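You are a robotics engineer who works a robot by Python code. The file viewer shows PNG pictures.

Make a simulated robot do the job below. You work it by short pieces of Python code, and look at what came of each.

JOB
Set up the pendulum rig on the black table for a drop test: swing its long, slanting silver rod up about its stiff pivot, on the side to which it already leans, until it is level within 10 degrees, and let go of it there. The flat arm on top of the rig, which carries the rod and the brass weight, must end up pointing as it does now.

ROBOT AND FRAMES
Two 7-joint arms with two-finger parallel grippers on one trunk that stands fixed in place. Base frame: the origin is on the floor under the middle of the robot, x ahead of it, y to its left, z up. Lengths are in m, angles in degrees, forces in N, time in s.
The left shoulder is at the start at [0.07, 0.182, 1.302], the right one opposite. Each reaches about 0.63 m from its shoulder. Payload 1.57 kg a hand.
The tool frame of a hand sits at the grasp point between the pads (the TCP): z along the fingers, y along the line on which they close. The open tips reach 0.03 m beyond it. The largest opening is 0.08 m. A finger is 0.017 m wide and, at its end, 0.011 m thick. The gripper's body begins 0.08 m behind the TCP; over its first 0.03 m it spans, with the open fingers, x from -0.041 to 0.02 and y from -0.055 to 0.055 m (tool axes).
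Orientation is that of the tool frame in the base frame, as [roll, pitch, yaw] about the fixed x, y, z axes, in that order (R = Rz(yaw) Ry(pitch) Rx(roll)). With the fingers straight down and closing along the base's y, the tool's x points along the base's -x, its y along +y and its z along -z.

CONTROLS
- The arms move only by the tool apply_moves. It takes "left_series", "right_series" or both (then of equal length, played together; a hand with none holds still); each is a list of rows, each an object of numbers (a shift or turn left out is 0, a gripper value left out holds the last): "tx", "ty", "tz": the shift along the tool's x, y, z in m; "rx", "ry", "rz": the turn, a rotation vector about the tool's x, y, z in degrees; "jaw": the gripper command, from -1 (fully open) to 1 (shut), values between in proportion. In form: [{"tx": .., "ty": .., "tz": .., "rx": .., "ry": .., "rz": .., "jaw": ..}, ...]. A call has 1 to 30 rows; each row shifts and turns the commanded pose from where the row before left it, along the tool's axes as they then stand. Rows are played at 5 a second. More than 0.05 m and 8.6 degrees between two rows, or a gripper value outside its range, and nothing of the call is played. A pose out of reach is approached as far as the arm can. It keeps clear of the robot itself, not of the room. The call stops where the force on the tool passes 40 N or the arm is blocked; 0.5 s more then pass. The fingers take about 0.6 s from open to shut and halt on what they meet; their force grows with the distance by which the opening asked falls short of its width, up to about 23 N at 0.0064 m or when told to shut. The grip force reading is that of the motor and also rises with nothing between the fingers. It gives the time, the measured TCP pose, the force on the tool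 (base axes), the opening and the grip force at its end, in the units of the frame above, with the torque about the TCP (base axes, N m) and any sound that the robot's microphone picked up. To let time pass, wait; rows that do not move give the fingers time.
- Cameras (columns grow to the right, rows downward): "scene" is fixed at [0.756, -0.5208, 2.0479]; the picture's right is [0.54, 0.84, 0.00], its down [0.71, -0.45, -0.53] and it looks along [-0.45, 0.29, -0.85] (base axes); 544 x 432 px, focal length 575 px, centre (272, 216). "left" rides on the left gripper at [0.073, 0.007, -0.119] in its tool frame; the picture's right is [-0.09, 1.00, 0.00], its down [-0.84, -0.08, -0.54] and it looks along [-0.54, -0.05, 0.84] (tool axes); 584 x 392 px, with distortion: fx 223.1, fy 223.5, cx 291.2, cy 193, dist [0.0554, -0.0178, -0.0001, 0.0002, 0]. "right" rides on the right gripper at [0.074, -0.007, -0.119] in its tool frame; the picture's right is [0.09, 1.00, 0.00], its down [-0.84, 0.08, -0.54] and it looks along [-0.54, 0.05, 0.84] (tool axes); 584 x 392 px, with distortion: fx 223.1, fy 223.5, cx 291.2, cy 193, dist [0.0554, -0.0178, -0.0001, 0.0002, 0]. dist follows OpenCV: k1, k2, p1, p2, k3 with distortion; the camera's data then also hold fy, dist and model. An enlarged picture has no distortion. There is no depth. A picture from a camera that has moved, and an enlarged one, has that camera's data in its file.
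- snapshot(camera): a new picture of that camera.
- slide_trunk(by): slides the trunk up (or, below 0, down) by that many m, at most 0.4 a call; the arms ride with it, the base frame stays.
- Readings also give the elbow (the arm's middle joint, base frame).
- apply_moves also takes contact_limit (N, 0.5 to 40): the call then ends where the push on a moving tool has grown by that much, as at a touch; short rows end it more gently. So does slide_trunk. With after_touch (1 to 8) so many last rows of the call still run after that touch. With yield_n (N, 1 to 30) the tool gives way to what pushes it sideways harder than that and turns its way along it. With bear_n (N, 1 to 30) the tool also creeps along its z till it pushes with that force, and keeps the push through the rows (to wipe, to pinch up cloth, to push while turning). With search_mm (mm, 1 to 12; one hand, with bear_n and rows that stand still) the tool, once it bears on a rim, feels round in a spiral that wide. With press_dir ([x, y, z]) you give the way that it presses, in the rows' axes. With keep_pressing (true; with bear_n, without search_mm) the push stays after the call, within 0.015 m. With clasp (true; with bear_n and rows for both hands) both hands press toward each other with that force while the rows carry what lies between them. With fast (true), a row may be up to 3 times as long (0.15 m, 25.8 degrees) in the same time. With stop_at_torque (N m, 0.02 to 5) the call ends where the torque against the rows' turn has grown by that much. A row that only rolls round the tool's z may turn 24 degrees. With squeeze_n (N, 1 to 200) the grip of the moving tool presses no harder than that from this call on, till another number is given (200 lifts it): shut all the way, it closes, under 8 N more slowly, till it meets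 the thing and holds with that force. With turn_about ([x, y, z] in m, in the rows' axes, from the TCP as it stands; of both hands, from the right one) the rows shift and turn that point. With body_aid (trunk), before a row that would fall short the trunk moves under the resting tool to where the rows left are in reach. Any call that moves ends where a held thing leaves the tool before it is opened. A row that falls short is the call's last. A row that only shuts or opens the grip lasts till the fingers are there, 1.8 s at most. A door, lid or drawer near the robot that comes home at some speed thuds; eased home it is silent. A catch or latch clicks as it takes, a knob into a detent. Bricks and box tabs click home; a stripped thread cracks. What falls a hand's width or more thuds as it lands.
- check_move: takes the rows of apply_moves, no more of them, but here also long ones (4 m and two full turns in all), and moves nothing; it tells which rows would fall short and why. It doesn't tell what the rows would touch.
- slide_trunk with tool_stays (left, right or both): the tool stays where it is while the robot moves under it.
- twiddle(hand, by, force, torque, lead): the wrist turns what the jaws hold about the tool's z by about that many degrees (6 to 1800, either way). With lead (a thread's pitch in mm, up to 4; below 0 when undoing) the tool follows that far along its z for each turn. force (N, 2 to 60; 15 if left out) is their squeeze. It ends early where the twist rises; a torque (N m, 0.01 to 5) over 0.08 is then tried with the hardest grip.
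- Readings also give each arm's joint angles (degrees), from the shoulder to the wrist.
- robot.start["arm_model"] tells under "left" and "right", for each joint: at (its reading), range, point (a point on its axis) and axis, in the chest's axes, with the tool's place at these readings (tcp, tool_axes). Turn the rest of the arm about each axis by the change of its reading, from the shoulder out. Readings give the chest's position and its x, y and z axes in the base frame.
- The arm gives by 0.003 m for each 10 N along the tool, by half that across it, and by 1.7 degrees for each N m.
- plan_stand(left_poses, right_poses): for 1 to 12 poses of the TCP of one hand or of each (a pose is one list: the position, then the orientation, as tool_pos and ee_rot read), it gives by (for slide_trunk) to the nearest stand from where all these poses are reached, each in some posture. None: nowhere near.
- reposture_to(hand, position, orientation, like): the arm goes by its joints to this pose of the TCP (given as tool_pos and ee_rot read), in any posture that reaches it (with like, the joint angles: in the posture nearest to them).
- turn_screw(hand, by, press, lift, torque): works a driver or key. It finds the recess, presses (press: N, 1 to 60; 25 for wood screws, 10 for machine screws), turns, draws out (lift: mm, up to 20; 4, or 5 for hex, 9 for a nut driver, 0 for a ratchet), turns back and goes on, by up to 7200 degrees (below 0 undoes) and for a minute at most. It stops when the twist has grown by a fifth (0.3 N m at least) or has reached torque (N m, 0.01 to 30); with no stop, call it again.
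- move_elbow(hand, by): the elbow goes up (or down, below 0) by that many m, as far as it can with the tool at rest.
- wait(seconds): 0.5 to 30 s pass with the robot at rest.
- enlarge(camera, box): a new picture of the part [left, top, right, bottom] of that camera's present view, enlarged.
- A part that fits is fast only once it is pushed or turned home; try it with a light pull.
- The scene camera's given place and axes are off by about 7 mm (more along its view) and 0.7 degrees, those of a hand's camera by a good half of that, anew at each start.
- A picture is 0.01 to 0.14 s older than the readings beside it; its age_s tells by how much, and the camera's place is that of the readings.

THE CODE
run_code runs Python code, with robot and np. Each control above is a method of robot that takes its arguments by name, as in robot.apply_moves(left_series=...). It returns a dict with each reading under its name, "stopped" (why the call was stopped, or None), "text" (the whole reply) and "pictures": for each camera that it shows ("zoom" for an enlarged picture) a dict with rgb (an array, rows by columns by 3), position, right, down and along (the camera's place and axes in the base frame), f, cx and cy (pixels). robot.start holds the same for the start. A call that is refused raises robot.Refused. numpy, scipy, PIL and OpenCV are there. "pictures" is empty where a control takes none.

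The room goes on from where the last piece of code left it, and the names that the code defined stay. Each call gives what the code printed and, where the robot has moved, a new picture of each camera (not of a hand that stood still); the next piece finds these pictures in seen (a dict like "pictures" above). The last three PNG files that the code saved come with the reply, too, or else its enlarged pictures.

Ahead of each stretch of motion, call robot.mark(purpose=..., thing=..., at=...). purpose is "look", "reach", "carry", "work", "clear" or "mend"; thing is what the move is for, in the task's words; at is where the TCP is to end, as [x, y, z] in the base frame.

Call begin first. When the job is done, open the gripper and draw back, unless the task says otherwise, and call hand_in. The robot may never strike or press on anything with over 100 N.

Request:
begin()

```text
The code runs in /workdir/runs/start0.
t: 0.0
left_tool_pos: [0.3364, 0.1821, 1.3657]
left_ee_rot: [180.0, 0.0, -180.0]
left_wrist_force: [0.1, 0.4, 0.3]
left_ft_torque: [0.01, 0.0, 0.0]
left_gripper_width: 0.08
left_gripper_force: 0.0
left_joint angles: [151.2, 27.0, -121.0, 64.0, -43.0, 115.2, -147.3]
left_elbow: [0.1792, 0.2646, 1.4764]
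right_tool_pos: [0.2165, -0.3128, 1.3997]
right_ee_rot: [180.0, -0.1, -180.0]
right_wrist_force: [-0.7, 0.5, -0.8]
right_ft_torque: [-0.02, -0.03, -0.01]
right_gripper_width: 0.0796
right_gripper_force: 0.1
right_joint angles: [160.8, -13.7, 99.2, 73.2, 23.5, 115.1, 110.1]
right_elbow: [0.1457, -0.1516, 1.5054]
trunk travel left (down, up): [-0.94, 0.0]
chest position: [0.0017, -0.0002, 1.3024]
chest axes: [[1.0, -0.0004, -0.0019], [0.0004, 1.0, 0.0002], [0.0019, -0.0002, 1.0]]
at 0 s; pictures: scene, right, left
```

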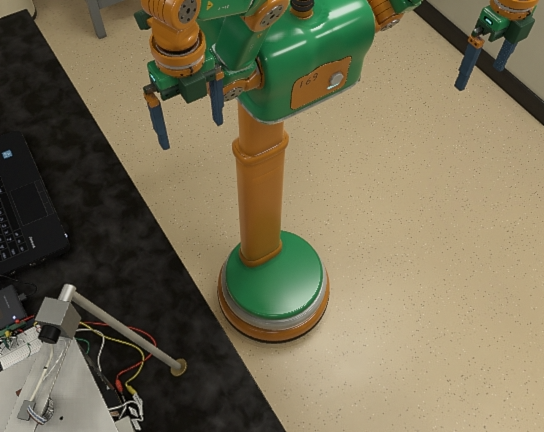

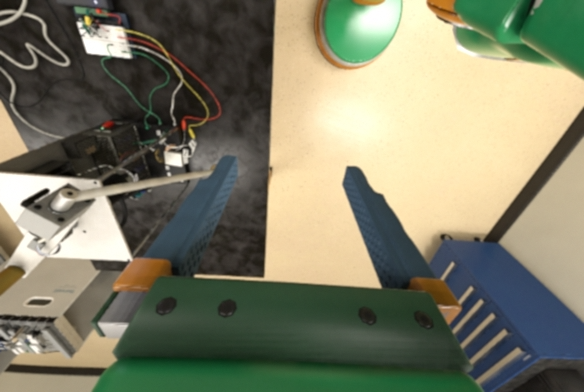

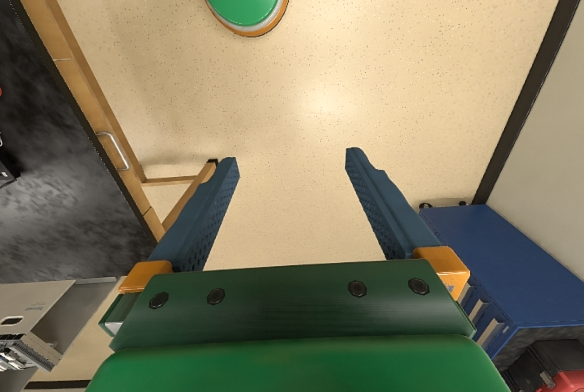

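```python
from PIL import Image
print(robot.start.keys())
for k,v in robot.start['pictures'].items():
    print(k,{a:b for a,b in v.items() if a!='rgb'})
print(robot.start['arm_model'])
z1=robot.enlarge(camera='scene',box=[0,260,220,432])
z2=robot.enlarge(camera='right',box=[0,120,290,320])
for z in (z1,z2):
    print({a:b for a,b in z['pictures']['zoom'].items() if a!='rgb'}, z['pictures']['zoom']['rgb'].shape)
```

```text
dict_keys(['stopped', 'text', 't', 'left_tool_pos', 'left_ee_rot', 'left_wrist_force', 'left_ft_torque', 'left_gripper_width', 'left_gripper_force', 'left_joint angles', 'left_elbow', 'right_tool_pos', 'right_ee_rot', 'right_wrist_force', 'right_ft_torque', 'right_gripper_width', 'right_gripper_force', 'right_joint angles', 'right_elbow', 'trunk travel left (down, up)', 'chest position', 'chest axes', 'pictures', 'arm_model'])
scene {'position': array([ 0.756 , -0.5208,  2.0479]), 'right': array([0.5352, 0.8447, 0.    ]), 'down': array([ 0.7148, -0.4529, -0.5329]), 'along': array([-0.4501,  0.2852, -0.8462]), 'f': 574.9, 'cx': 272.0, 'cy': 216.0, 'age_s': 0.091}
right {'position': array([ 0.1426, -0.3191,  1.5198]), 'right': array([-0.0936,  0.9956,  0.0012]), 'down': array([0.837 , 0.078 , 0.5417]), 'along': array([ 0.5392,  0.0517, -0.8406]), 'f': 223.1, 'cx': 291.2, 'cy': 193.0, 'fy': 223.5, 'dist': array([ 0.0554, -0.0178, -0.0001,  0.0002,  0.    ]), 'model': 'radial', 'age_s': 0.04}
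left {'position': array([0.2624, 0.1886, 1.4835]), 'right': array([9.380e-02, 9.956e-01, 8.000e-04]), 'down': array([ 0.8368, -0.0793,  0.5417]), 'along': array([ 0.5394, -0.0502, -0.8405]), 'f': 223.1, 'cx': 291.2, 'cy': 193.0, 'fy': 223.5, 'dist': array([ 0.0554, -0.0178, -0.0001,  0.0002,  0.    ]), 'model': 'radial', 'age_s': 0.025}
{'left': {'at': [151.25, 26.96, -120.96, 64.03, -43.03, 115.16, -147.32], 'range': [[-66.0, 170.0], [-23.0, 147.0], [-147.0, 147.0], [2.0, 144.0], [-164.0, 164.0], [-115.0, 115.0], [-172.0, 172.0]], 'point': [[0.0676, 0.13, -0.0001], [0.0676, 0.1822, -0.0001], [0.0956, 0.2119, 0.0511], [0.1752, 0.2642, 0.1728], [0.2266, 0.2493, 0.2152], [0.3309, 0.1823, 0.2739], [0.331, 0.1823, 0.2189]], 'axis': [[0.0, -1.0, 0.0002], [-0.8776, 0.0001, 0.4794], [-0.4273, -0.4535, -0.7822], [0.6407, 0.4585, -0.6158], [-0.7606, 0.4885, -0.4276], [0.5398, 0.8418, 0.0015], [-0.003, 0.0002, 1.0]], 'slides': [False, False, False, False, False, False, False], 'tcp': [0.3315, 0.1822, 0.0639], 'tool_axes': [[-1.0, -0.0001, -0.003], [-0.0001, 1.0, -0.0002], [0.003, -0.0002, -1.0]]}, 'right': {'at': [160.76, -13.68, 99.24, 73.22, 23.54, 115.14, 110.13], 'range': [[-66.0, 170.0], [-23.0, 147.0], [-147.0, 147.0], [2.0, 144.0], [-164.0, 164.0], [-115.0, 115.0], [-172.0, 172.0]], 'point': [[0.0676, -0.1296, -0.0001], [0.0676, -0.1818, 0.0], [0.0885, -0.1663, 0.0601], [0.1423, -0.1516, 0.2042], [0.1676, -0.1952, 0.2503], [0.2102, -0.3117, 0.3086], [0.2103, -0.3117, 0.2536]], 'axis': [[0.0, -1.0, 0.0002], [0.9447, -0.0001, -0.3278], [0.3185, 0.2366, 0.9179], [0.92, 0.1559, -0.3595], [0.3104, -0.8498, 0.4259], [0.939, 0.344, 0.0021], [0.0024, -0.0003, -1.0]], 'slides': [False, False, False, False, False, False, False], 'tcp': [0.2107, -0.3117, 0.0986], 'tool_axes': [[-1.0,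 0.0001, -0.0024], [0.0001, 1.0, -0.0003], [0.0024, -0.0003, -1.0]]}}
{'position': array([ 0.756 , -0.5208,  2.0479]), 'right': array([0.5352, 0.8447, 0.    ]), 'down': array([ 0.7148, -0.4529, -0.5329]), 'along': array([-0.4501,  0.2852, -0.8462]), 'f': 1421.6, 'cx': 672.6, 'cy': -102.1, 'age_s': 0.091} (432, 544, 3)
{'position': array([ 0.1426, -0.3191,  1.5198]), 'right': array([-0.0936,  0.9956,  0.0012]), 'down': array([0.837 , 0.078 , 0.5417]), 'along': array([ 0.5392,  0.0517, -0.8406]), 'f': 442.7, 'cx': 570.7, 'cy': 143.7, 'age_s': 0.04} (391, 584, 3)
at 0 s; pictures: 002_zoom.png, 003_zoom.png
```

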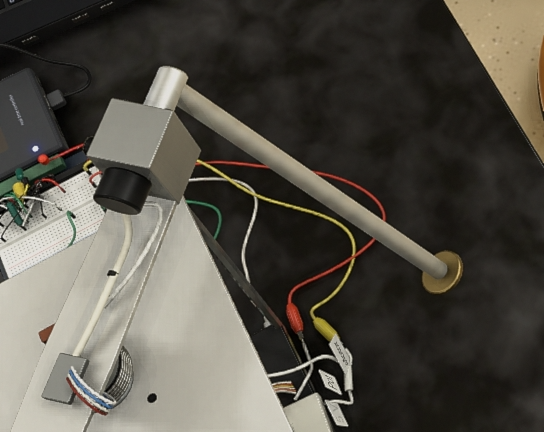

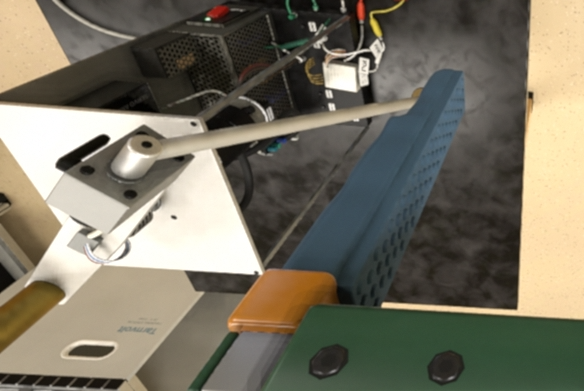

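```python
import cv2
Z={}
def zoom(name,cam,box):
    z=robot.enlarge(camera=cam,box=box)['pictures']['zoom']
    Z[name]=z
    Image.fromarray(z['rgb']).resize((z['rgb'].shape[1]*2,z['rgb'].shape[0]*2),Image.LANCZOS).save(name+'.png')
    print(name,{a:b for a,b in z.items() if a in('f','cx','cy')},z['rgb'].shape)
    return z
zoom('s1','scene',[10,272,120,360])
zoom('r1','right',[0,160,130,290])
zoom('s2','scene',[0,330,128,432])
```

```text
s1 {'f': 2822.2, 'cx': 1288.2, 'cy': -274.9} (432, 544, 3)
r1 {'f': 692.0, 'cx': 897.8, 'cy': 99.5} (391, 584, 3)
s2 {'f': 2434.8, 'cx': 1152.0, 'cy': -482.8} (432, 544, 3)
at 0 s; pictures: s1.png, r1.png, s2.png
```

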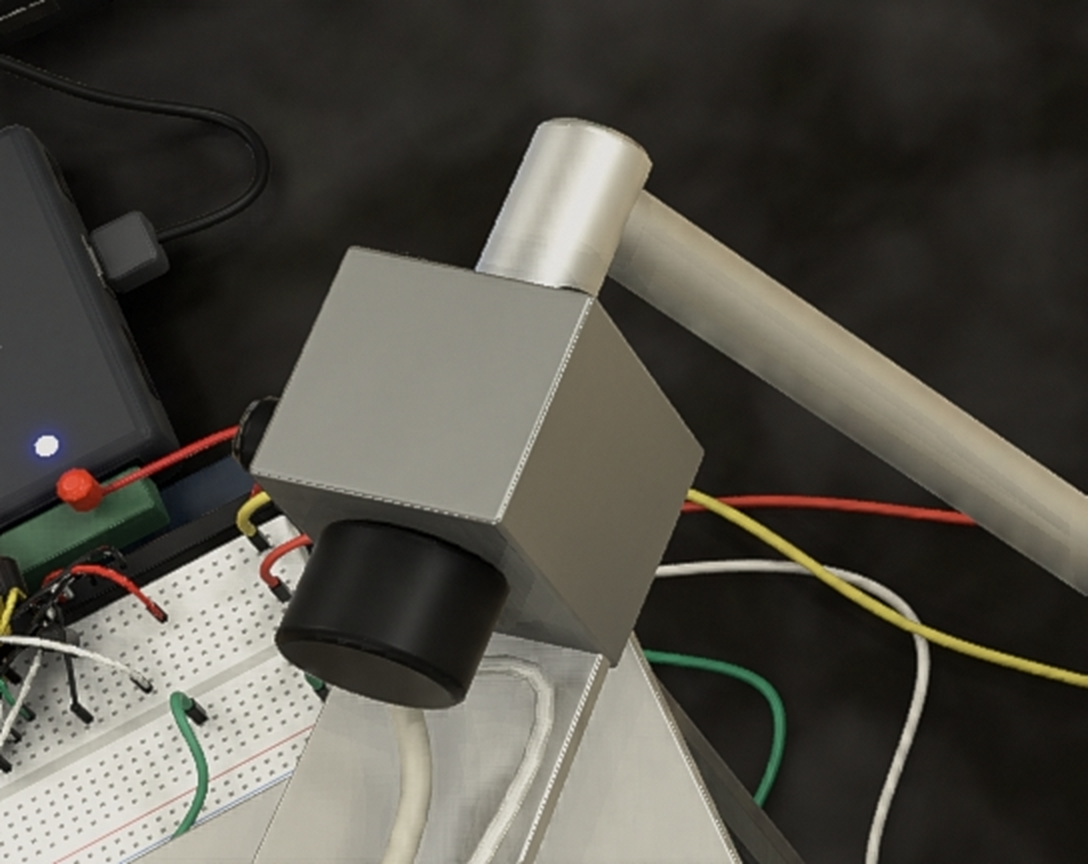

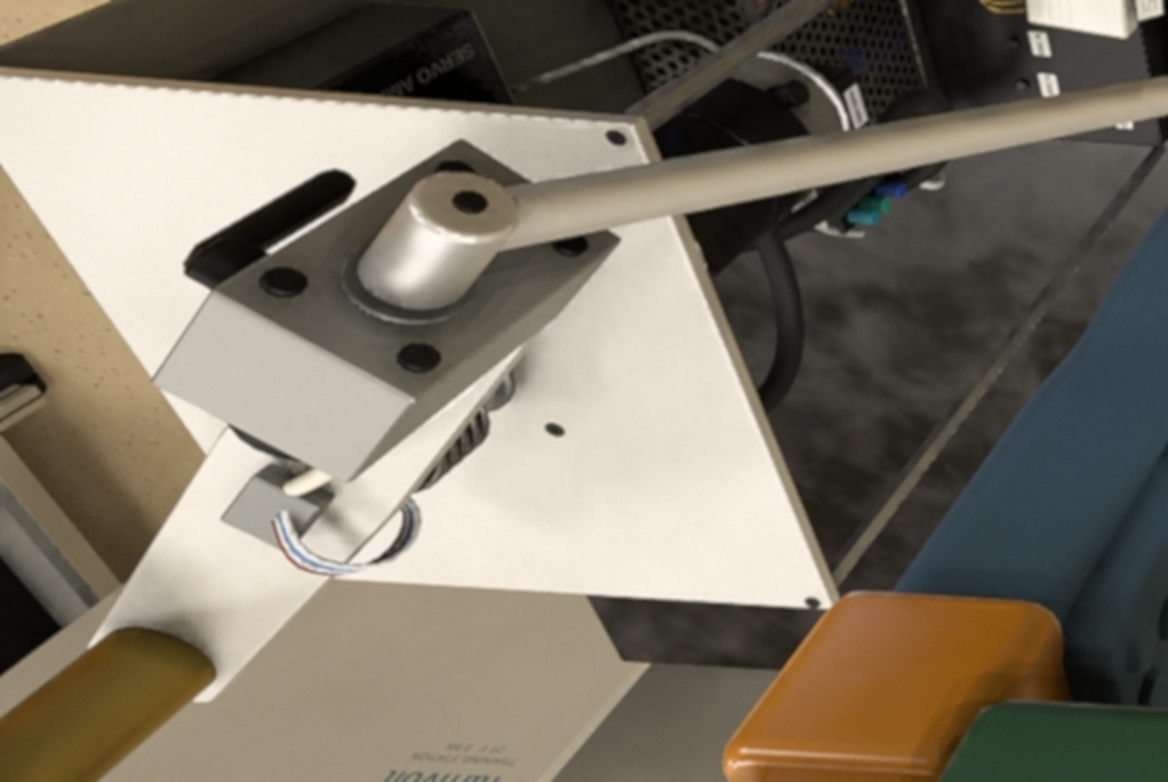

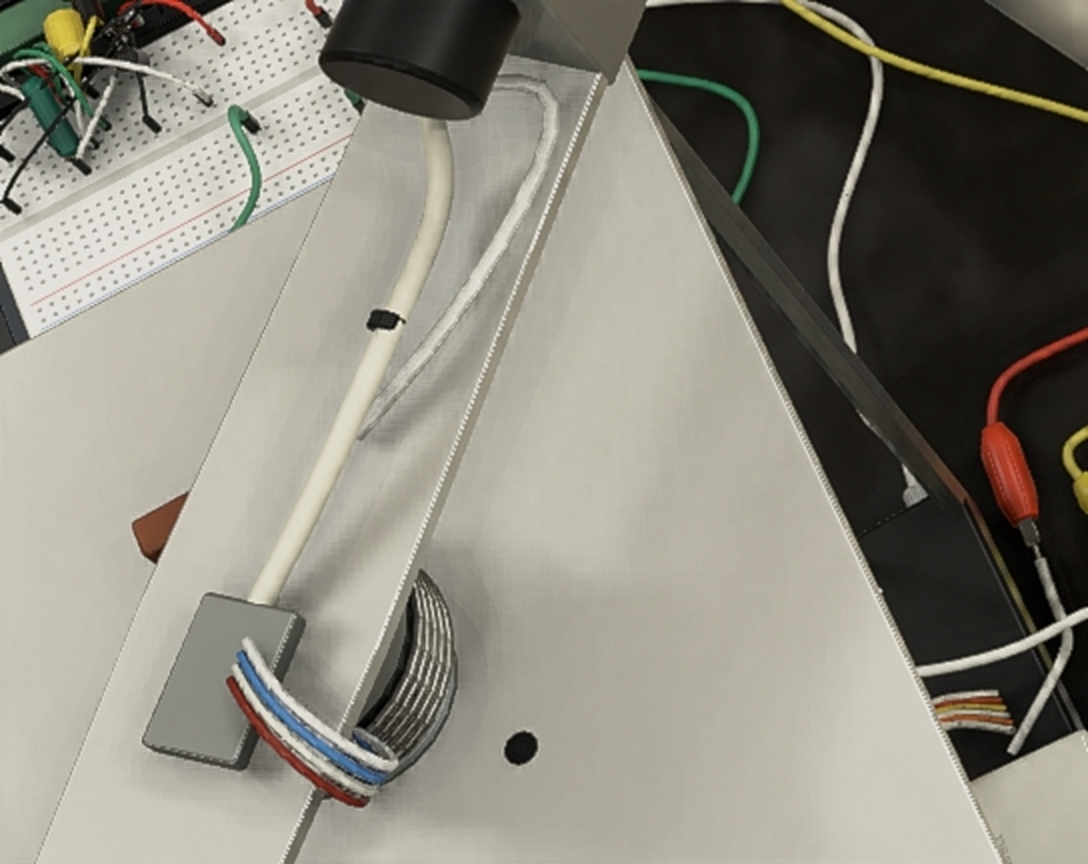

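```python
def ray(z,u,v,s=2):
    u=(u+0.5)/s-0.5; v=(v+0.5)/s-0.5
    d=z['along']+z['right']*(u-z['cx'])/z['f']+z['down']*(v-z['cy'])/z['f']
    return np.array(z['position']),d/np.linalg.norm(d)
def tri(*rs):
    A=np.zeros((3,3));b=np.zeros(3)
    for o,d in rs:
        M=np.eye(3)-np.outer(d,d);A+=M;b+=M@o
    p=np.linalg.solve(A,b)
    return p,[float(np.linalg.norm(np.cross(p-o,d))) for o,d in rs]
def proj(z,p,s=2):
    q=np.array(p)-z['position']
    w=q@z['along']
    return np.array([(z['cx']+z['f']*(q@z['right'])/w+0.5)*s-0.5,(z['cy']+z['f']*(q@z['down'])/w+0.5)*s-0.5])
np.set_printoptions(precision=4,suppress=True)
pairs={'TFL':((352,247),(213,290)),'TFR':((595,297),(413,402)),'TBR':((497,523),(350,482)),'TBL':((250,470),(153,380)),'BFR':((703,453),(620,238))}
P={}
for k,(a,b) in pairs.items():
    P[k],e=tri(ray(Z['s1'],*a),ray(Z['r1'],*b));print(k,P[k],e)
print('hole',tri(ray(Z['s2'],520,747),ray(Z['r1'],554,429)))
zoom('s3','scene',[120,320,210,392])
zoom('r2','right',[150,130,280,210])
zoom('r3','right',[0,200,190,392])
```

```text
TFL [ 0.318  -0.6032  1.316 ] [0.008410713204690105, 0.008410713204690154]
TFR [ 0.3427 -0.5773  1.3164] [0.007913434291713239, 0.007913434291713338]
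TBR [ 0.367  -0.6009  1.3158] [0.008292952990853721, 0.008292952990853811]
TBL [ 0.3423 -0.6268  1.3157] [0.00857490715435181, 0.008574907154352012]
BFR [ 0.3424 -0.5774  1.2599] [0.008322194548504322, 0.00832219454850422]
hole (array([ 0.4453, -0.6604,  1.2196]), [0.008913674916883024, 0.008913674916883102])
s3 {'f': 3449.4, 'cx': 914.0, 'cy': -624.0} (432, 544, 3)
r2 {'f': 1022.0, 'cx': 634.9, 'cy': 300.2} (391, 584, 3)
r3 {'f': 469.7, 'cx': 609.4, 'cy': -14.3} (391, 584, 3)
at 0 s; pictures: s3.png, r2.png, r3.png
```

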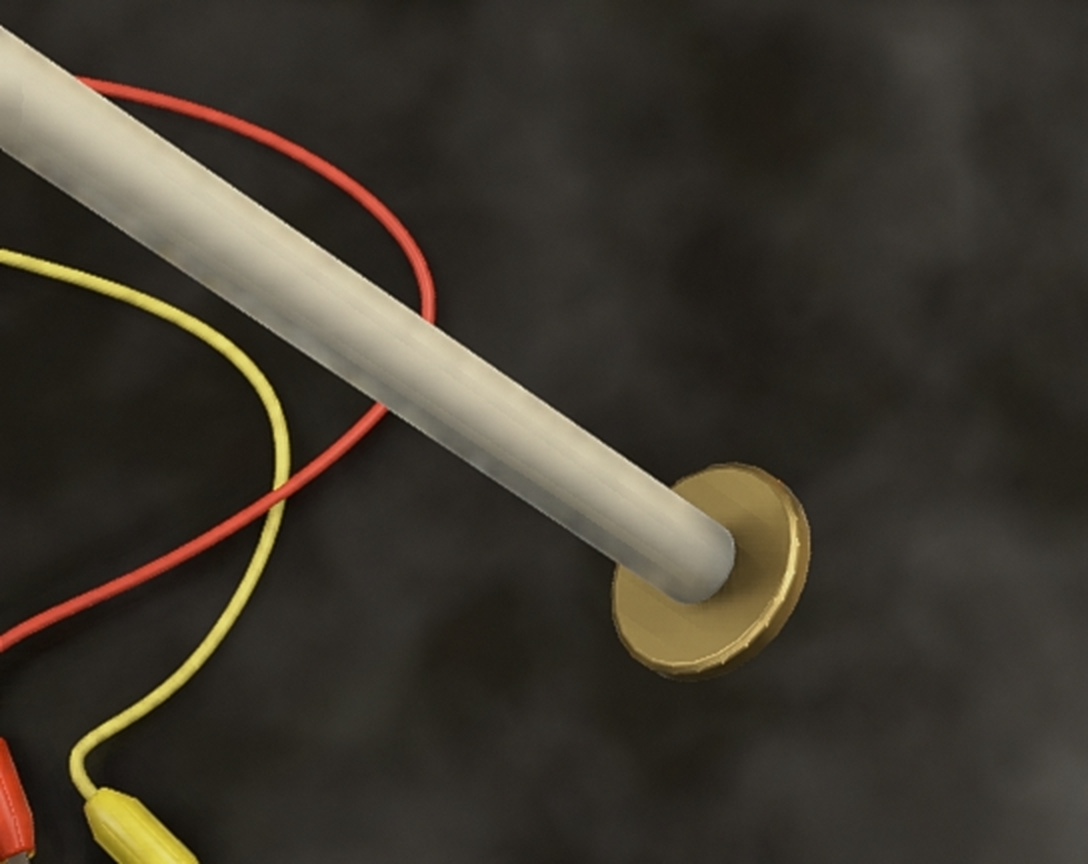

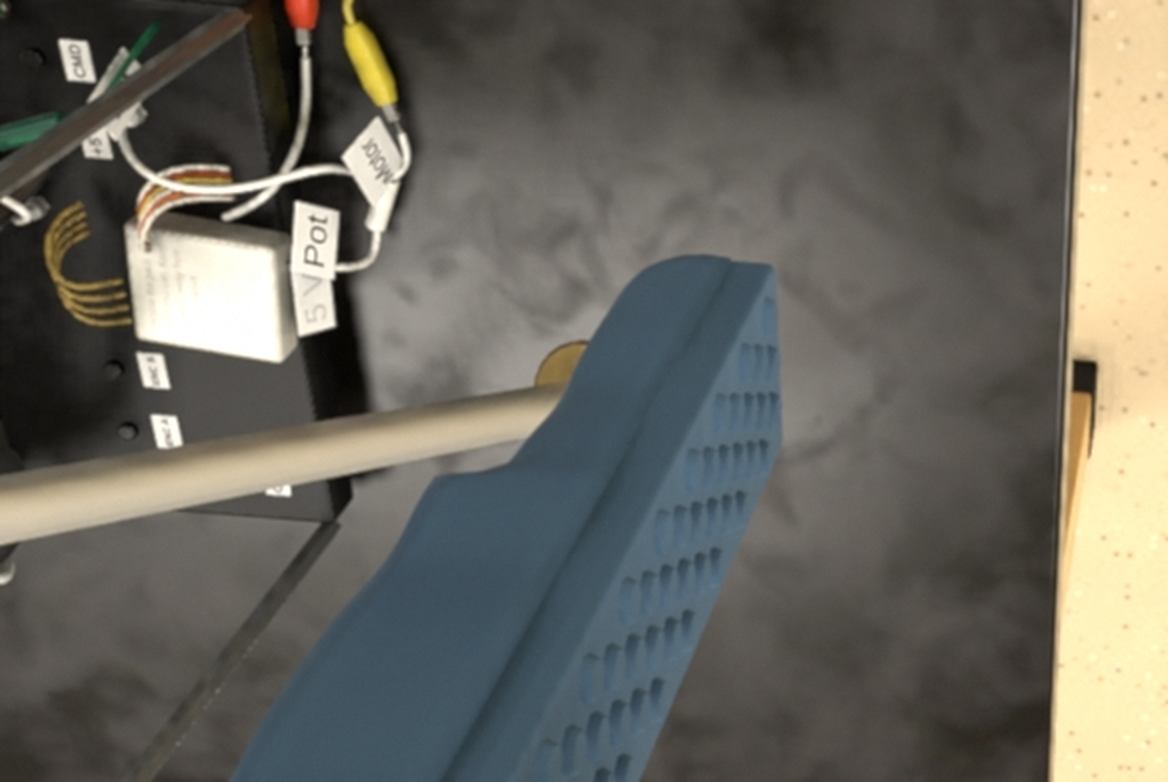

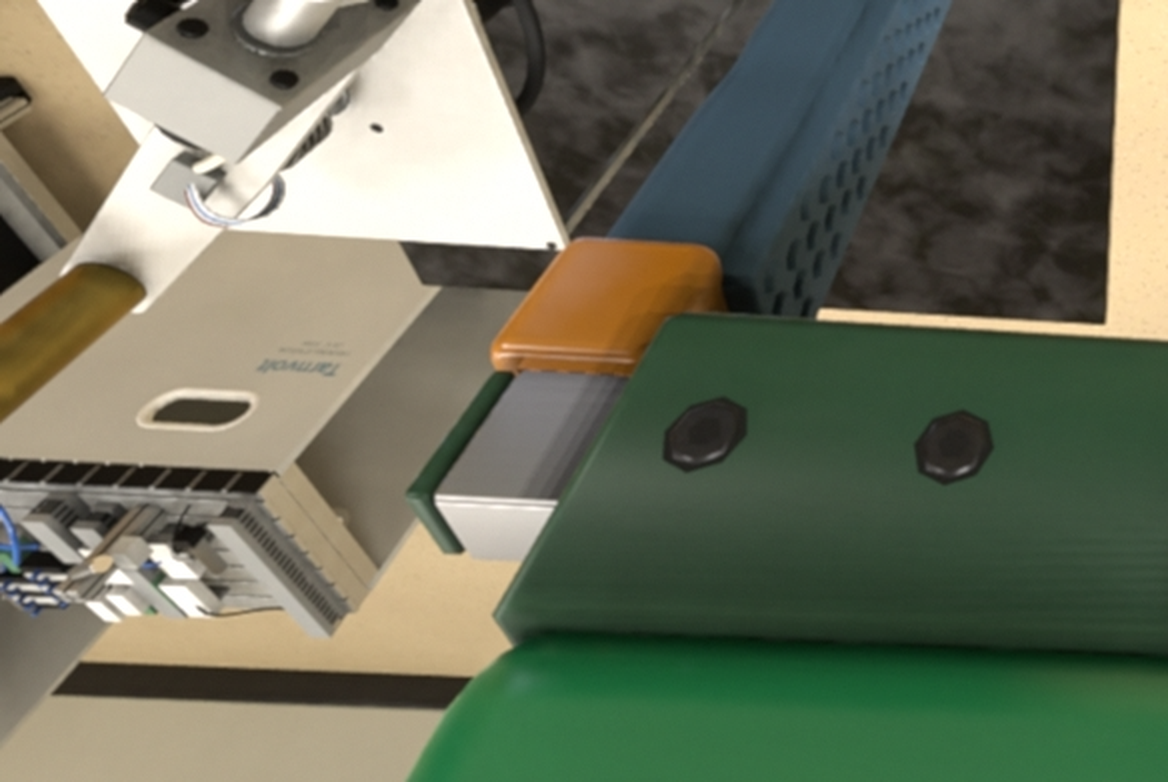

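```python
zoom('s4','scene',[130,65,250,160])
zoom('s5','scene',[430,10,544,100])
zoom('r4','right',[200,130,400,264])
for nm,tcp in (('s4',[0.2165,-0.3128,1.3997]),('s5',[0.3364,0.1821,1.3657])):
    for sy in (-1,1):
        for sx in (-1,1):
            print(nm,sy,sx,proj(Z[nm],np.array(tcp)+[sx*0.005,sy*0.04,-0.03]))
for sy in (-1,1):
    for sx in (-1,1):
        print('r4',sy,sx,proj(Z['r4'],np.array([0.2165,-0.3128,1.3997])+[sx*0.005,sy*0.0398,-0.03]))
```

```text
s4 {'f': 2606.2, 'cx': 643.7, 'cy': 685.2} (432, 544, 3)
s5 {'f': 2743.4, 'cx': -754.0, 'cy': 984.3} (432, 544, 3)
r4 {'f': 656.4, 'cx': 266.9, 'cy': 184.1} (391, 584, 3)
s4 -1 -1 [388.9475 746.2736]
s4 -1 1 [416.604  786.2172]
s4 1 -1 [807.9009 550.0233]
s4 1 1 [836.9749 587.9395]
s5 -1 -1 [349.8711 717.4749]
s5 -1 1 [388.432  751.8048]
s5 1 -1 [676.4239 548.1909]
s5 1 1 [715.5741 580.9773]
r4 -1 -1 [209.4836 155.4187]
r4 -1 1 [212.6134 228.1087]
r4 1 -1 [845.395  209.9038]
r4 1 1 [828.4096 279.1285]
at 0 s; pictures: s4.png, s5.png, r4.png
```

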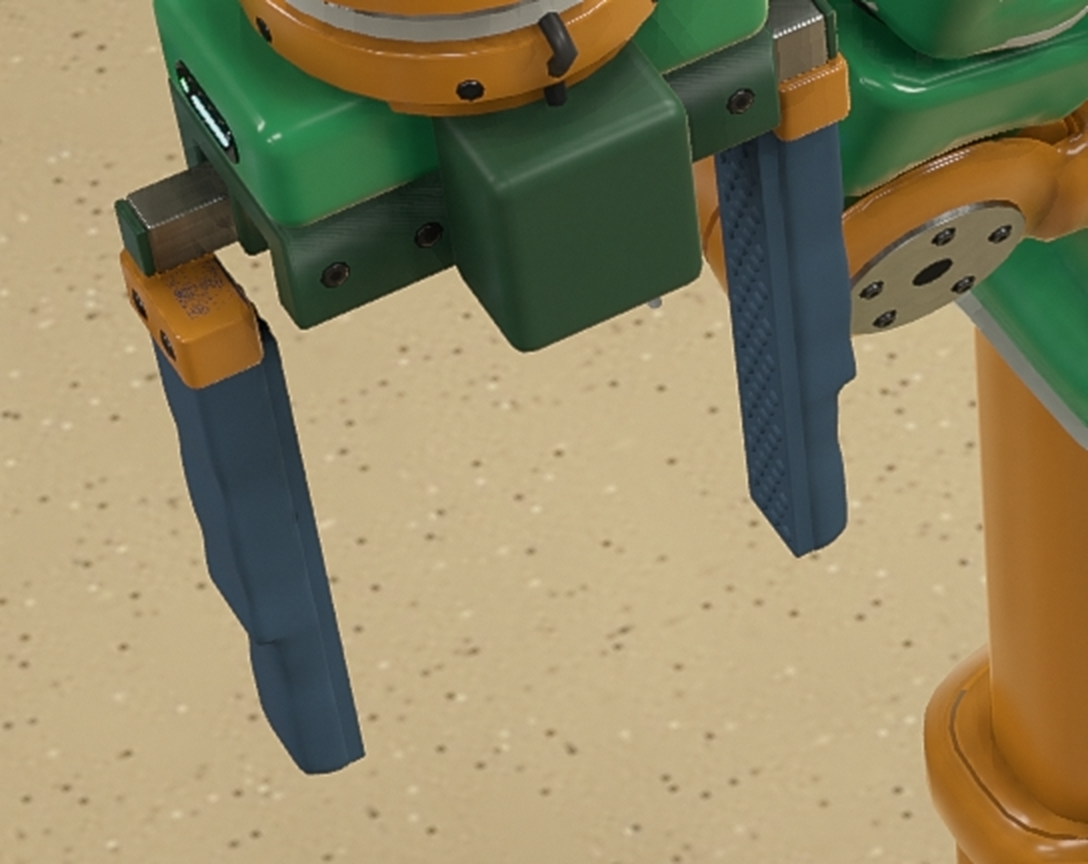

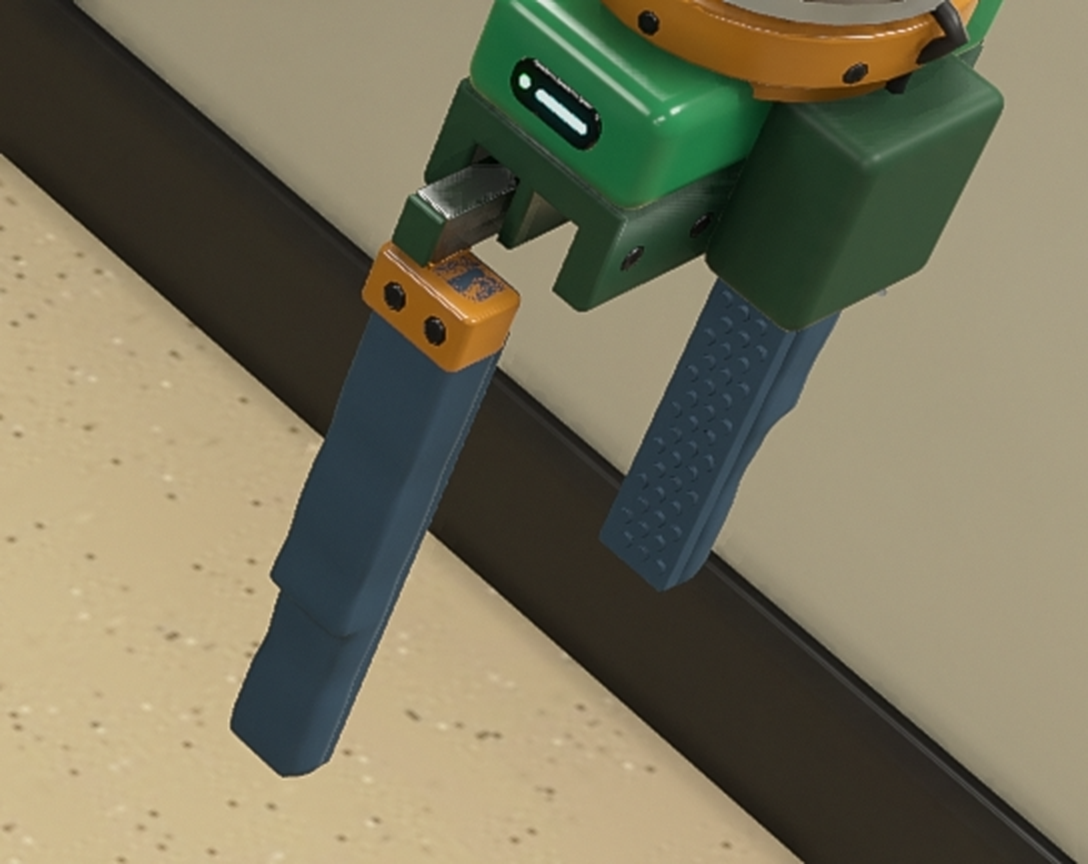

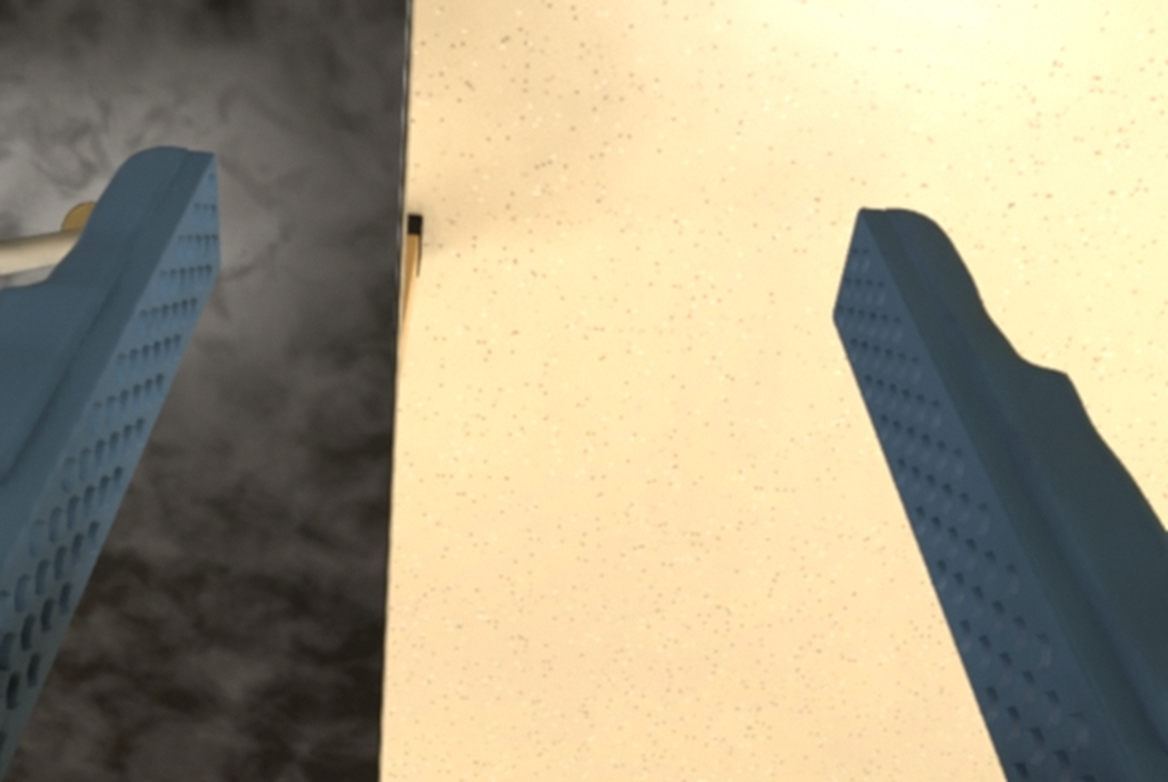

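```python
from scipy.spatial.transform import Rotation as Rot
from scipy.optimize import least_squares
def Rrpy(r): return Rot.from_euler('xyz',r,degrees=True).as_matrix()
S0=robot.start
for k in Z:
    Z[k]['cam']='scene' if k[0]=='s' else 'right'
    Z[k]['Rt']=Rrpy(S0['right_ee_rot'])
def corr(z,c):
    # c: 6 params; scene in base axes, hand in tool axes
    if z['cam']=='scene':
        dR=Rot.from_rotvec(c[3:6]).as_matrix(); dp=c[:3]
    else:
        Rt=z['Rt']; dR=Rot.from_rotvec(Rt@c[3:6]).as_matrix(); dp=Rt@c[:3]
    o=dict(z); o['position']=z['position']+dp
    for k in('right','down','along'): o[k]=dR@z[k]
    return o
tr=np.array(S0['right_tool_pos']);tl=np.array(S0['left_tool_pos'])
fing=[('s4',tr,-1,1,0.0398,(751,495)),('s4',tr,1,1,0.0398,(798,557)),('s4',tr,1,-1,0.0398,(365,755)),
      ('s5',tl,-1,1,0.04,(600,540)),('s5',tl,1,1,0.04,(665,591)),
      ('r4',tr,-1,-1,0.0398,(214,153)),('r4',tr,1,-1,0.0398,(219,265)),('r4',tr,-1,1,0.0398,(861,209)),('r4',tr,1,1,0.0398,(834,317))]
obs={k:[('s1',a),('r1',b)] for k,(a,b) in pairs.items()}
obs['hole']=[('s2',(520,747)),('r1',(554,429))]
obs['cbox']=[('s2',(146,741)),('r1',(222,519))]
obs['wire']=[('s2',(1013,750)),('r2',(226,216))]
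names=list(obs)
X0=[tri(*[ray(Z[n],*uv) for n,uv in obs[k]])[0] for k in names]
for k in names: print(k,tri(*[ray(Z[n],*uv) for n,uv in obs[k]]))
def res(x):
    cs,cr,w,zt=x[:6],x[6:12],x[12],x[13]
    C={n:corr(Z[n],cs if n[0]=='s' else cr) for n in Z}
    r=list(cs[:3]/0.005)+list(cs[3:]/np.radians(0.5))+list(cr[:3]/0.003)+list(cr[3:]/np.radians(0.3))+[(w-0.008)/0.001,(zt-0.03)/0.001]
    for n,t,sx,sy,h,uv in fing:
        r+=list((proj(C[n],t+[sx*w,sy*h,-zt])-uv)/4)
    pts=x[14:].reshape(-1,3)
    for k,p in zip(names,pts):
        for n,uv in obs[k]: r+=list((proj(C[n],p)-uv)/2.5)
    Q=dict(zip(names,pts))
    r+=[(Q[k][2]-Q['TFL'][2])/0.0004 for k in('TFR','TBR','TBL')]+list((Q['TFR'][:2]-Q['BFR'][:2])/0.0004)
    return np.array(r)
x0=np.r_[np.zeros(12),0.008,0.03,np.ravel(X0)]
sol=least_squares(res,x0,x_scale=0.001)
print(sol.cost,sol.x[:3],np.degrees(sol.x[3:6]),sol.x[6:9],np.degrees(sol.x[9:12]),sol.x[12:14]);print(res(sol.x).round(1))
Q=dict(zip(names,sol.x[14:].reshape(-1,3)))
for k in Q: print(k,Q[k])
cs,cr=sol.x[:6],sol.x[6:12]
C={n:corr(Z[n],cs if n[0]=='s' else cr) for n in Z}
a=(Q['TFL']+Q['TFR']-Q['TBL']-Q['TBR'])/2; u=(Q['TFR']+Q['TBR']-Q['TFL']-Q['TBL'])/2
print(a,np.degrees(np.arctan2(a[1],a[0])),u,np.degrees(np.arctan2(u[1],u[0])))
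```

```text
TFL (array([ 0.318 , -0.6032,  1.316 ]), [0.008410713204690105, 0.008410713204690154])
TFR (array([ 0.3427, -0.5773,  1.3164]), [0.007913434291713239, 0.007913434291713338])
TBR (array([ 0.367 , -0.6009,  1.3158]), [0.008292952990853721, 0.008292952990853811])
TBL (array([ 0.3423, -0.6268,  1.3157]), [0.00857490715435181, 0.008574907154352012])
BFR (array([ 0.3424, -0.5774,  1.2599]), [0.008322194548504322, 0.00832219454850422])
hole (array([ 0.4453, -0.6604,  1.2196]), [0.008913674916883024, 0.008913674916883102])
cbox (array([ 0.4336, -0.7002,  1.2705]), [0.00874568051837046, 0.00874568051837035])
wire (array([ 0.3995, -0.6159,  0.9475]), [0.01081448664003384, 0.010814486640033772])
11.146072592729018 [ 0.0031 -0.0035 -0.0021] [ 0.8238 -0.5916  0.163 ] [ 0.0022 -0.0005  0.001 ] [ 0.179  -0.0793  0.1622] [0.008  0.0298]
[ 0.6 -0.7 -0.4  1.6 -1.2  0.3  0.7 -0.2  0.3  0.6 -0.3  0.5 -0.  -0.2
 -1.3  0.7 -1.7  0.4  1.1 -1.2  0.9 -0.3 -0.1  0.1  0.9  0.   0.8  0.6
 -0.6 -0.4 -0.6 -0.1  0.5  0.1 -0.5 -0.  -0.   0.1  0.3 -0.4  0.5  0.1
 -0.6 -0.2  0.5  0.1 -0.6 -0.1  0.   0.1 -0.1 -0.  -0.3 -0.1  0.4  0.2
 -0.7 -0.2  0.8  0.4 -0.2 -0.   0.2  0.1  0.5 -0.  -0.2  0.1 -0.1]
TFL [ 0.3228 -0.6034  1.3095]
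TFR [ 0.3478 -0.5776  1.3097]
TBR [ 0.3723 -0.6012  1.3095]
TBL [ 0.3472 -0.6271  1.3094]
BFR [ 0.3478 -0.5775  1.2524]
hole [ 0.4517 -0.6604  1.2128]
cbox [ 0.4394 -0.7003  1.2645]
wire [ 0.4068 -0.6147  0.935 ]
[-0.0244  0.0237  0.0001] 135.91235437181422 [0.0251 0.0258 0.0001] 45.87269448367499
at 0 s; pictures: none, as the robot has not moved
```

```python
az=np.radians(135.9); A=np.array([np.cos(az),np.sin(az),0]); U=np.array([np.sin(az),-np.cos(az),0]); UP=np.array([0,0,1.])
Fm=(Q['TFL']+Q['TFR'])/2
def plane(z,uv,p0,n):
    o,d=ray(z,*uv); return o+d*((p0-o)@n)/(d@n)
for uv in[(283,283),(418,357),(570,245),(455,168)]:
    p=plane(C['r1'],uv,Fm,A); print('screw',(p-Fm)@U,p[2])
p=plane(C['r1'],(469,202),Fm,U);print('shaft end',p,(p-Fm)@A)
p=plane(C['s1'],(595,150),Fm,U);print('shaft end s',p,(p-Fm)@A)
edges={'s1':[(648,192),(1087,492),(607,275),(1087,594)],'s3':[(0,26),(672,489),(0,149),(620,565)],'r1':[(510,186),(1167,78),(508,249),(1167,117)],'r2':[(0,489),(535,387),(0,543),(525,438)]}
def rres(x):
    d,h,th,rr,daz=x
    A_=np.array([np.cos(az+daz),np.sin(az+daz),0]); U_=np.array([A_[1],-A_[0],0])
    p0=Fm+A*d; p0[2]=h
    v=np.cos(th)*U_-np.sin(th)*UP
    r=[]
    for n,l in edges.items():
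        for uv in l:
            o,dd=ray(C[n],*uv); nn=np.cross(dd,v);nn/=np.linalg.norm(nn)
            r.append((abs((p0-o)@nn)-rr)*1000)
    return r
s=least_squares(rres,[0.018,1.287,np.radians(45),0.007,0],x_scale=[.001,.001,.01,.001,.01])
print(s.x,np.degrees(s.x[2]),np.degrees(s.x[4]),np.round(s.fun,2))
PIV=Fm+A*s.x[0];PIV[2]=s.x[1];TH0=s.x[2]
e=plane(C['s3'],(700,565),PIV,A);print('pivot',PIV,'end',e,np.linalg.norm(e-PIV))
for uv in[(735,463),(680,680)]: print(plane(C['s3'],uv,e,np.cos(TH0)*U-np.sin(TH0)*UP)-e)
```

```text
screw -0.012422509724183111 1.3015459465696977
screw 0.012232182374340303 1.3013307070639648
screw 0.012831741263661007 1.2609044499498892
screw -0.013111529721474283 1.259550966501342
shaft end [ 0.3135 -0.5694  1.2884] 0.030292215265963277
shaft end s [ 0.3145 -0.5703  1.2891] 0.028953639738845547
[0.0212 1.2902 1.1089 0.0062 0.0077] 63.53469885961478 0.43935531092943414 [ 0.13  0.62  0.33 -0.07  0.    0.24  0.36  0.35  0.54 -0.05 -0.27  0.4
 -1.86  0.39 -0.71 -0.42]
pivot [ 0.3201 -0.5758  1.2902] end [ 0.4109 -0.482   1.032 ] 0.2893231893580693
[-0.0109  0.0115  0.0003]
[ 0.0141 -0.0104  0.0012]
at 0 s; pictures: none, as the robot has not moved
```

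```python
print('plate corner',tri(ray(C['s2'],628,55),ray(C['r1'],642,118)))
print('leg foot',tri(ray(C['s2'],965,503),ray(C['r2'],248,15)))
print('plate corner2',plane(C['r1'],(835,605),Q['hole'],UP))
print('bearing',plane(C['r1'],(412,277),Fm,A))
from scipy.spatial.transform import Slerp
def pose_at(th,r,back=0.0,piv=None,A_=None):
    piv=PIV if piv is None else piv; A_=A if A_ is None else A_
    U_=np.array([A_[1],-A_[0],0])
    x=np.cos(th)*U_-np.sin(th)*UP; z=-A_; y=np.cross(z,x)
    return piv+r*x+back*A_, np.c_[x,y,z]
def rows_from(p,R,poses,jaws=None):
    rows=[]
    for i,(q,Rq) in enumerate(poses):
        t=R.T@(q-p); rv=np.degrees(Rot.from_matrix(R.T@Rq).as_rotvec())
        row=dict(tx=t[0],ty=t[1],tz=t[2],rx=rv[0],ry=rv[1],rz=rv[2])
        if jaws is not None and jaws[i] is not None: row['jaw']=jaws[i]
        rows.append({k:float(v) for k,v in row.items()}); p,R=q,Rq
    return rows
def interp(p,R,q,Rq,n,ease=True):
    sl=Slerp([0,1],Rot.from_matrix([R,Rq])); out=[]
    for i in range(1,n+1):
        t=i/n
        if ease: t=0.5*t+0.5*(3*t*t-2*t**3)
        out.append((p+(q-p)*t,sl(t).as_matrix()))
    return out
p0=np.array(S0['right_tool_pos']);R0=Rrpy(S0['right_ee_rot'])
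RG=0.22
pre=pose_at(TH0,RG,0.09);g=pose_at(TH0,RG)
print(pre,np.degrees(Rot.from_matrix(R0.T@pre[1]).magnitude()))
poses=interp(p0,R0,*pre,18)
print(robot.check_move(right_series=rows_from(p0,R0,poses))['text'])
poses2=interp(p0,R0,*pre,14,False)+[g]+[pose_at(t,RG) for t in np.linspace(TH0,0,10)[1:]]+[pose_at(0,RG,0.1)]
print(robot.check_move(right_series=rows_from(p0,R0,poses2))['text'])
```

```text
plate corner (array([ 0.3448, -0.6019,  1.2055]), [0.0011218844620295486, 0.0011218844620294662])
leg foot (array([ 0.3475, -0.6023,  0.9239]), [0.00012156330170084312, 0.00012156330170070901])
plate corner2 [ 0.5226 -0.5995  1.2128]
bearing [ 0.3351 -0.5907  1.2869]
(array([ 0.3237, -0.4427,  1.0932]), array([[ 0.3101,  0.623 ,  0.7181],
       [ 0.32  ,  0.6429, -0.6959],
       [-0.8952,  0.4457, -0.    ]])) 109.57506228980175
right hand would fall short: row 4, 5, 6, 7, 8, 9, 10, 11, 12, 13, 14, 15, 16, 17, 18 (row 4: the arm would meet the robot's body; short by 0.008 m and 3.0 degrees; another posture of the arm reaches the last pose; with body_aid the robot looks for a place from which the rows are in reach)
right hand would fall short: row 3, 4, 5, 6, 7, 8, 9, 10, 11, 12, 13, 14, 15, 16, 17, 18, 19, 20, 21, 22, 23, 24, 25 (row 3: the arm would meet the robot's body; short by 0.024 m and 7.0 degrees; another posture of the arm reaches the last pose; with body_aid the robot looks for a place from which the rows are in reach)
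at 0 s; pictures: scene
```

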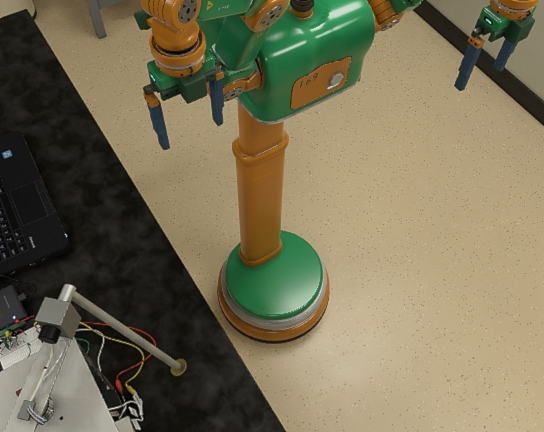

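```python
M=S0['arm_model']['right']
CH=np.array(S0['chest position']);CA=np.array(S0['chest axes']).T
at=np.array(M['at']);PT=np.array(M['point']);AX=np.array(M['axis']);AX=AX/np.linalg.norm(AX,axis=1)[:,None];RNG=np.array(M['range'])
def fk(q,dz=0):
    R=np.eye(3);t=np.zeros(3);pts=[]
    for i in range(7):
        pts.append(CH+CA@(R@PT[i]+t)+[0,0,dz])
        Ri=Rot.from_rotvec(AX[i]*np.radians(q[i]-at[i])).as_matrix()
        t=t+R@(PT[i]-Ri@PT[i]);R=R@Ri
    return CH+CA@(R@np.array(M['tcp'])+t)+[0,0,dz],CA@R@np.array(M['tool_axes']).T,np.array(pts)
print(fk(at))
def ik(p,R,q0,dz=0,w=0.0005):
    def f(q):
        a,b,_=fk(q,dz)
        return np.r_[(a-p)*100,Rot.from_matrix(R.T@b).as_rotvec()*20,(q-q0)*w]
    s=least_squares(f,np.clip(q0,RNG[:,0]+.01,RNG[:,1]-.01),bounds=(RNG[:,0],RNG[:,1]),max_nfev=60)
    return s.x,np.linalg.norm(s.fun[:6])
rng=np.random.default_rng(0)
sols=[]
for i in range(40):
    q,e=ik(*pre,rng.uniform(RNG[:,0],RNG[:,1]))
    if e<0.05: sols.append(q)
for q in sorted(sols,key=lambda q:np.abs(q-at).sum()): print(q.round(0),fk(q)[2][3].round(3),np.abs(q-at).sum().round())
```

```text
(array([ 0.2125, -0.312 ,  1.4005]), array([[-1.    ,  0.0005,  0.0005],
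       [ 0.0005,  1.    , -0.0001],
       [-0.0005, -0.0001, -1.    ]]), array([[ 0.0692, -0.1298,  1.3021],
       [ 0.0692, -0.182 ,  1.3022],
       [ 0.0902, -0.1665,  1.3623],
       [ 0.1443, -0.1519,  1.5063],
       [ 0.1697, -0.1955,  1.5523],
       [ 0.2124, -0.312 ,  1.6105],
       [ 0.2124, -0.312 ,  1.5555]]))
[  76.   -1.  147.  116. -137.   95.   78.] [ 0.277 -0.192  1.232] 401.0
[156. 105. 147. 116. 132.  90. -25.] [ 0.059 -0.39   1.233] 483.0
[-18.  -8.  40. 116. -28.  -9.  60.] [ 0.017 -0.167  1.089] 513.0
[156. 105. 147. 116. -48. -90. 156.] [ 0.059 -0.39   1.233] 535.0
[  -6.  -19.   54.  116. -125.   15.  147.] [ 0.06  -0.128  1.089] 546.0
[-27.   6.  28. 116. -63. -22. 106.] [-0.012 -0.214  1.101] 550.0
[-31.  14.  22. 116. -66. -31. 115.] [-0.022 -0.243  1.112] 581.0
[  1. -23.  62. 116.  63. -22. -47.] [ 0.083 -0.115  1.094] 583.0
[ 55. -22. 121. 116.  59. -70. -82.] [ 0.234 -0.119  1.171] 592.0
[ 69. -10. 138. 116.  50. -86. -94.] [ 0.267 -0.16   1.21 ] 610.0
[ 71.  -8. 140. 116.  49. -88. -96.] [ 0.27  -0.167  1.215] 614.0
[  76.   -1.  147.  116.   43.  -95. -103.] [ 0.277 -0.192  1.232] 631.0
[-29.   9.  26. 116. 115.  25. -70.] [-0.016 -0.224  1.104] 690.0
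[-27.   6.  28. 116. 117.  22. -74.] [-0.012 -0.214  1.101] 692.0
[-40.  50.   0. 116. 120.  67. -41.] [-0.003 -0.349  1.179] 702.0
[-40.  51.  -0. 116. 120.  68. -41.] [-0.001 -0.351  1.181] 703.0
[  62.   79. -130.  116.  144.  102.  -10.] [ 0.115 -0.393  1.262] 717.0
[  9.  81. -71. 116. -42. -96. 162.] [ 0.085 -0.394  1.248] 788.0
[ 34.  81. -98. 116. -40. -99. 165.] [ 0.098 -0.394  1.254] 794.0
[  51.   80. -117.  116.  -38. -101.  168.] [ 0.107 -0.394  1.258] 798.0
[  71.   77. -140.  116.  -34. -104.  172.] [ 0.123 -0.392  1.265] 801.0
[ -13.  -13.   45.  116. -161.    8. -172.] [ 0.034 -0.149  1.088] 845.0
[ -13.  -13.   45.  116. -161.    8. -172.] [ 0.034 -0.149  1.088] 845.0
[ -14.  -13.   45.  116. -162.    8. -170.] [ 0.033 -0.149  1.088] 846.0
at 0 s; pictures: none, as the robot has not moved
```

```python
def gpose(th,r,back=0.0,phi=0.0,sg=1,piv=None,A_=None):
    piv=PIV if piv is None else piv; A_=A if A_ is None else A_
    U_=np.array([A_[1],-A_[0],0])
    rad=np.cos(th)*U_-np.sin(th)*UP; T=np.sin(th)*U_+np.cos(th)*UP
    z=-np.cos(phi)*A_-np.sin(phi)*T; x=sg*rad; y=np.cross(z,x)
    return piv+r*rad-back*z, np.c_[x,y,z]
def wpath(p,R,q,Rq,n,bulge=np.zeros(3),L=0.21):
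    w0=p-L*R[:,2];w1=q-L*Rq[:,2];sl=Slerp([0,1],Rot.from_matrix([R,Rq]));out=[]
    for i in range(1,n+1):
        t=i/n;Rm=sl(t).as_matrix()
        out.append((w0+(w1-w0)*t+4*t*(1-t)*np.array(bulge)+L*Rm[:,2],Rm))
    return out
for sg in(1,-1):
  for phi in(0,25,50):
    for b in([0,0,0],[0.1,-0.02,0]):
        ph=np.radians(phi)
        ps=wpath(p0,R0,*gpose(TH0,RG,0.08,ph,sg),18,b)+[gpose(TH0,RG,0,ph,sg)]+[gpose(t,RG,0,ph,sg) for t in np.linspace(TH0,0,9)[1:]]+[gpose(0,RG,0.08,ph,sg)]
        print(sg,phi,b,robot.check_move(right_series=rows_from(p0,R0,ps))['text'][:330])
```

```text
1 0 [0, 0, 0] right hand would fall short: row 14, 15, 19, 20, 21, 22, 23, 24, 25, 26, 27, 28 (row 14: joint 5 at its end (1 is at the shoulder); short by 0.016 m and 7.0 degrees; another posture of the arm reaches the last pose; with body_aid the robot looks for a place from which the rows are in reach)
1 0 [0.1, -0.02, 0] right hand would fall short: row 13, 14, 15, 16, 17, 18, 19, 20, 21, 22, 23, 24, 25, 26, 27, 28 (row 13: joint 5 at its end (1 is at the shoulder); short by 0.007 m and 3.0 degrees; another posture of the arm reaches the last pose; with body_aid the robot looks for a place from which the rows are in reach)
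1 25 [0, 0, 0] right hand would fall short: row 11, 12, 13, 14, 15, 16, 17, 18, 19, 20, 21, 22, 23, 24, 25, 28 (row 11: the arm would meet the robot's body; short by 0.016 m and 6.0 degrees; another posture of the arm reaches the last pose; with body_aid the robot looks for a place from which the rows are in reach)
1 25 [0.1, -0.02, 0] right hand would fall short: row 12, 14, 15, 16, 17, 18, 19, 20, 21, 22, 23, 24, 25, 28 (row 12: the arm would meet the robot's body; short by 0.006 m and 3.0 degrees; another posture of the arm reaches the last pose; with body_aid the robot looks for a place from which the rows are in reach)
1 50 [0, 0, 0] right hand would fall short: row 4, 6, 9, 10, 11, 12, 13, 14, 15, 16, 17, 18, 19, 20, 21, 22, 23, 24, 25, 26, 27, 28 (row 4: the arm would meet the robot's body; short by 0.019 m and 5.0 degrees; another posture of the arm reaches the last pose; with body_aid the robot looks for a place from which the rows are in reach)
1 50 [0.1, -0.02, 0] right hand would fall short: row 10, 11, 12, 13, 14, 15, 16, 17, 18, 19, 20, 21, 22, 23, 24, 25, 26, 27, 28 (row 10: joint 7 at its end (1 is at the shoulder); short by 0.013 m and 5.0 degrees; another posture of the arm reaches the last pose; with body_aid the robot looks for a place from which the rows are in reach)
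-1 0 [0, 0, 0] right hand would fall short: row 28 (row 28: the arm would meet the robot's body; short by 0.05 m and 0.0 degrees; another posture of the arm reaches the last pose; with body_aid the robot looks for a place from which the rows are in reach)
-1 0 [0.1, -0.02, 0] right hand would fall short: row 28 (row 28: the arm would meet the robot's body; short by 0.044 m and 0.0 degrees; another posture of the arm reaches the last pose; with body_aid the robot looks for a place from which the rows are in reach)
-1 25 [0, 0, 0] right hand would fall short: row 4, 9, 11, 12, 13, 14, 15, 16, 17, 18, 19, 20, 21, 22, 23, 24, 25, 26, 28 (row 4: the arm would meet the robot's body; short by 0.011 m and 3.0 degrees; another posture of the arm reaches the last pose; with body_aid the robot looks for a place from which the rows are in reach)
-1 25 [0.1, -0.02, 0] right hand would fall short: row 14, 15, 16, 17, 18, 19, 20, 21, 22, 23, 24, 25, 28 (row 14: joint 2 at its end (1 is at the shoulder); short by 0.01 m and 5.0 degrees; another posture of the arm reaches the last pose; with body_aid the robot looks for a place from which the rows are in reach)
-1 50 [0, 0, 0] every row is in reach
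-1 50 [0.1, -0.02, 0] every row is in reach
at 0 s; pictures: scene
```

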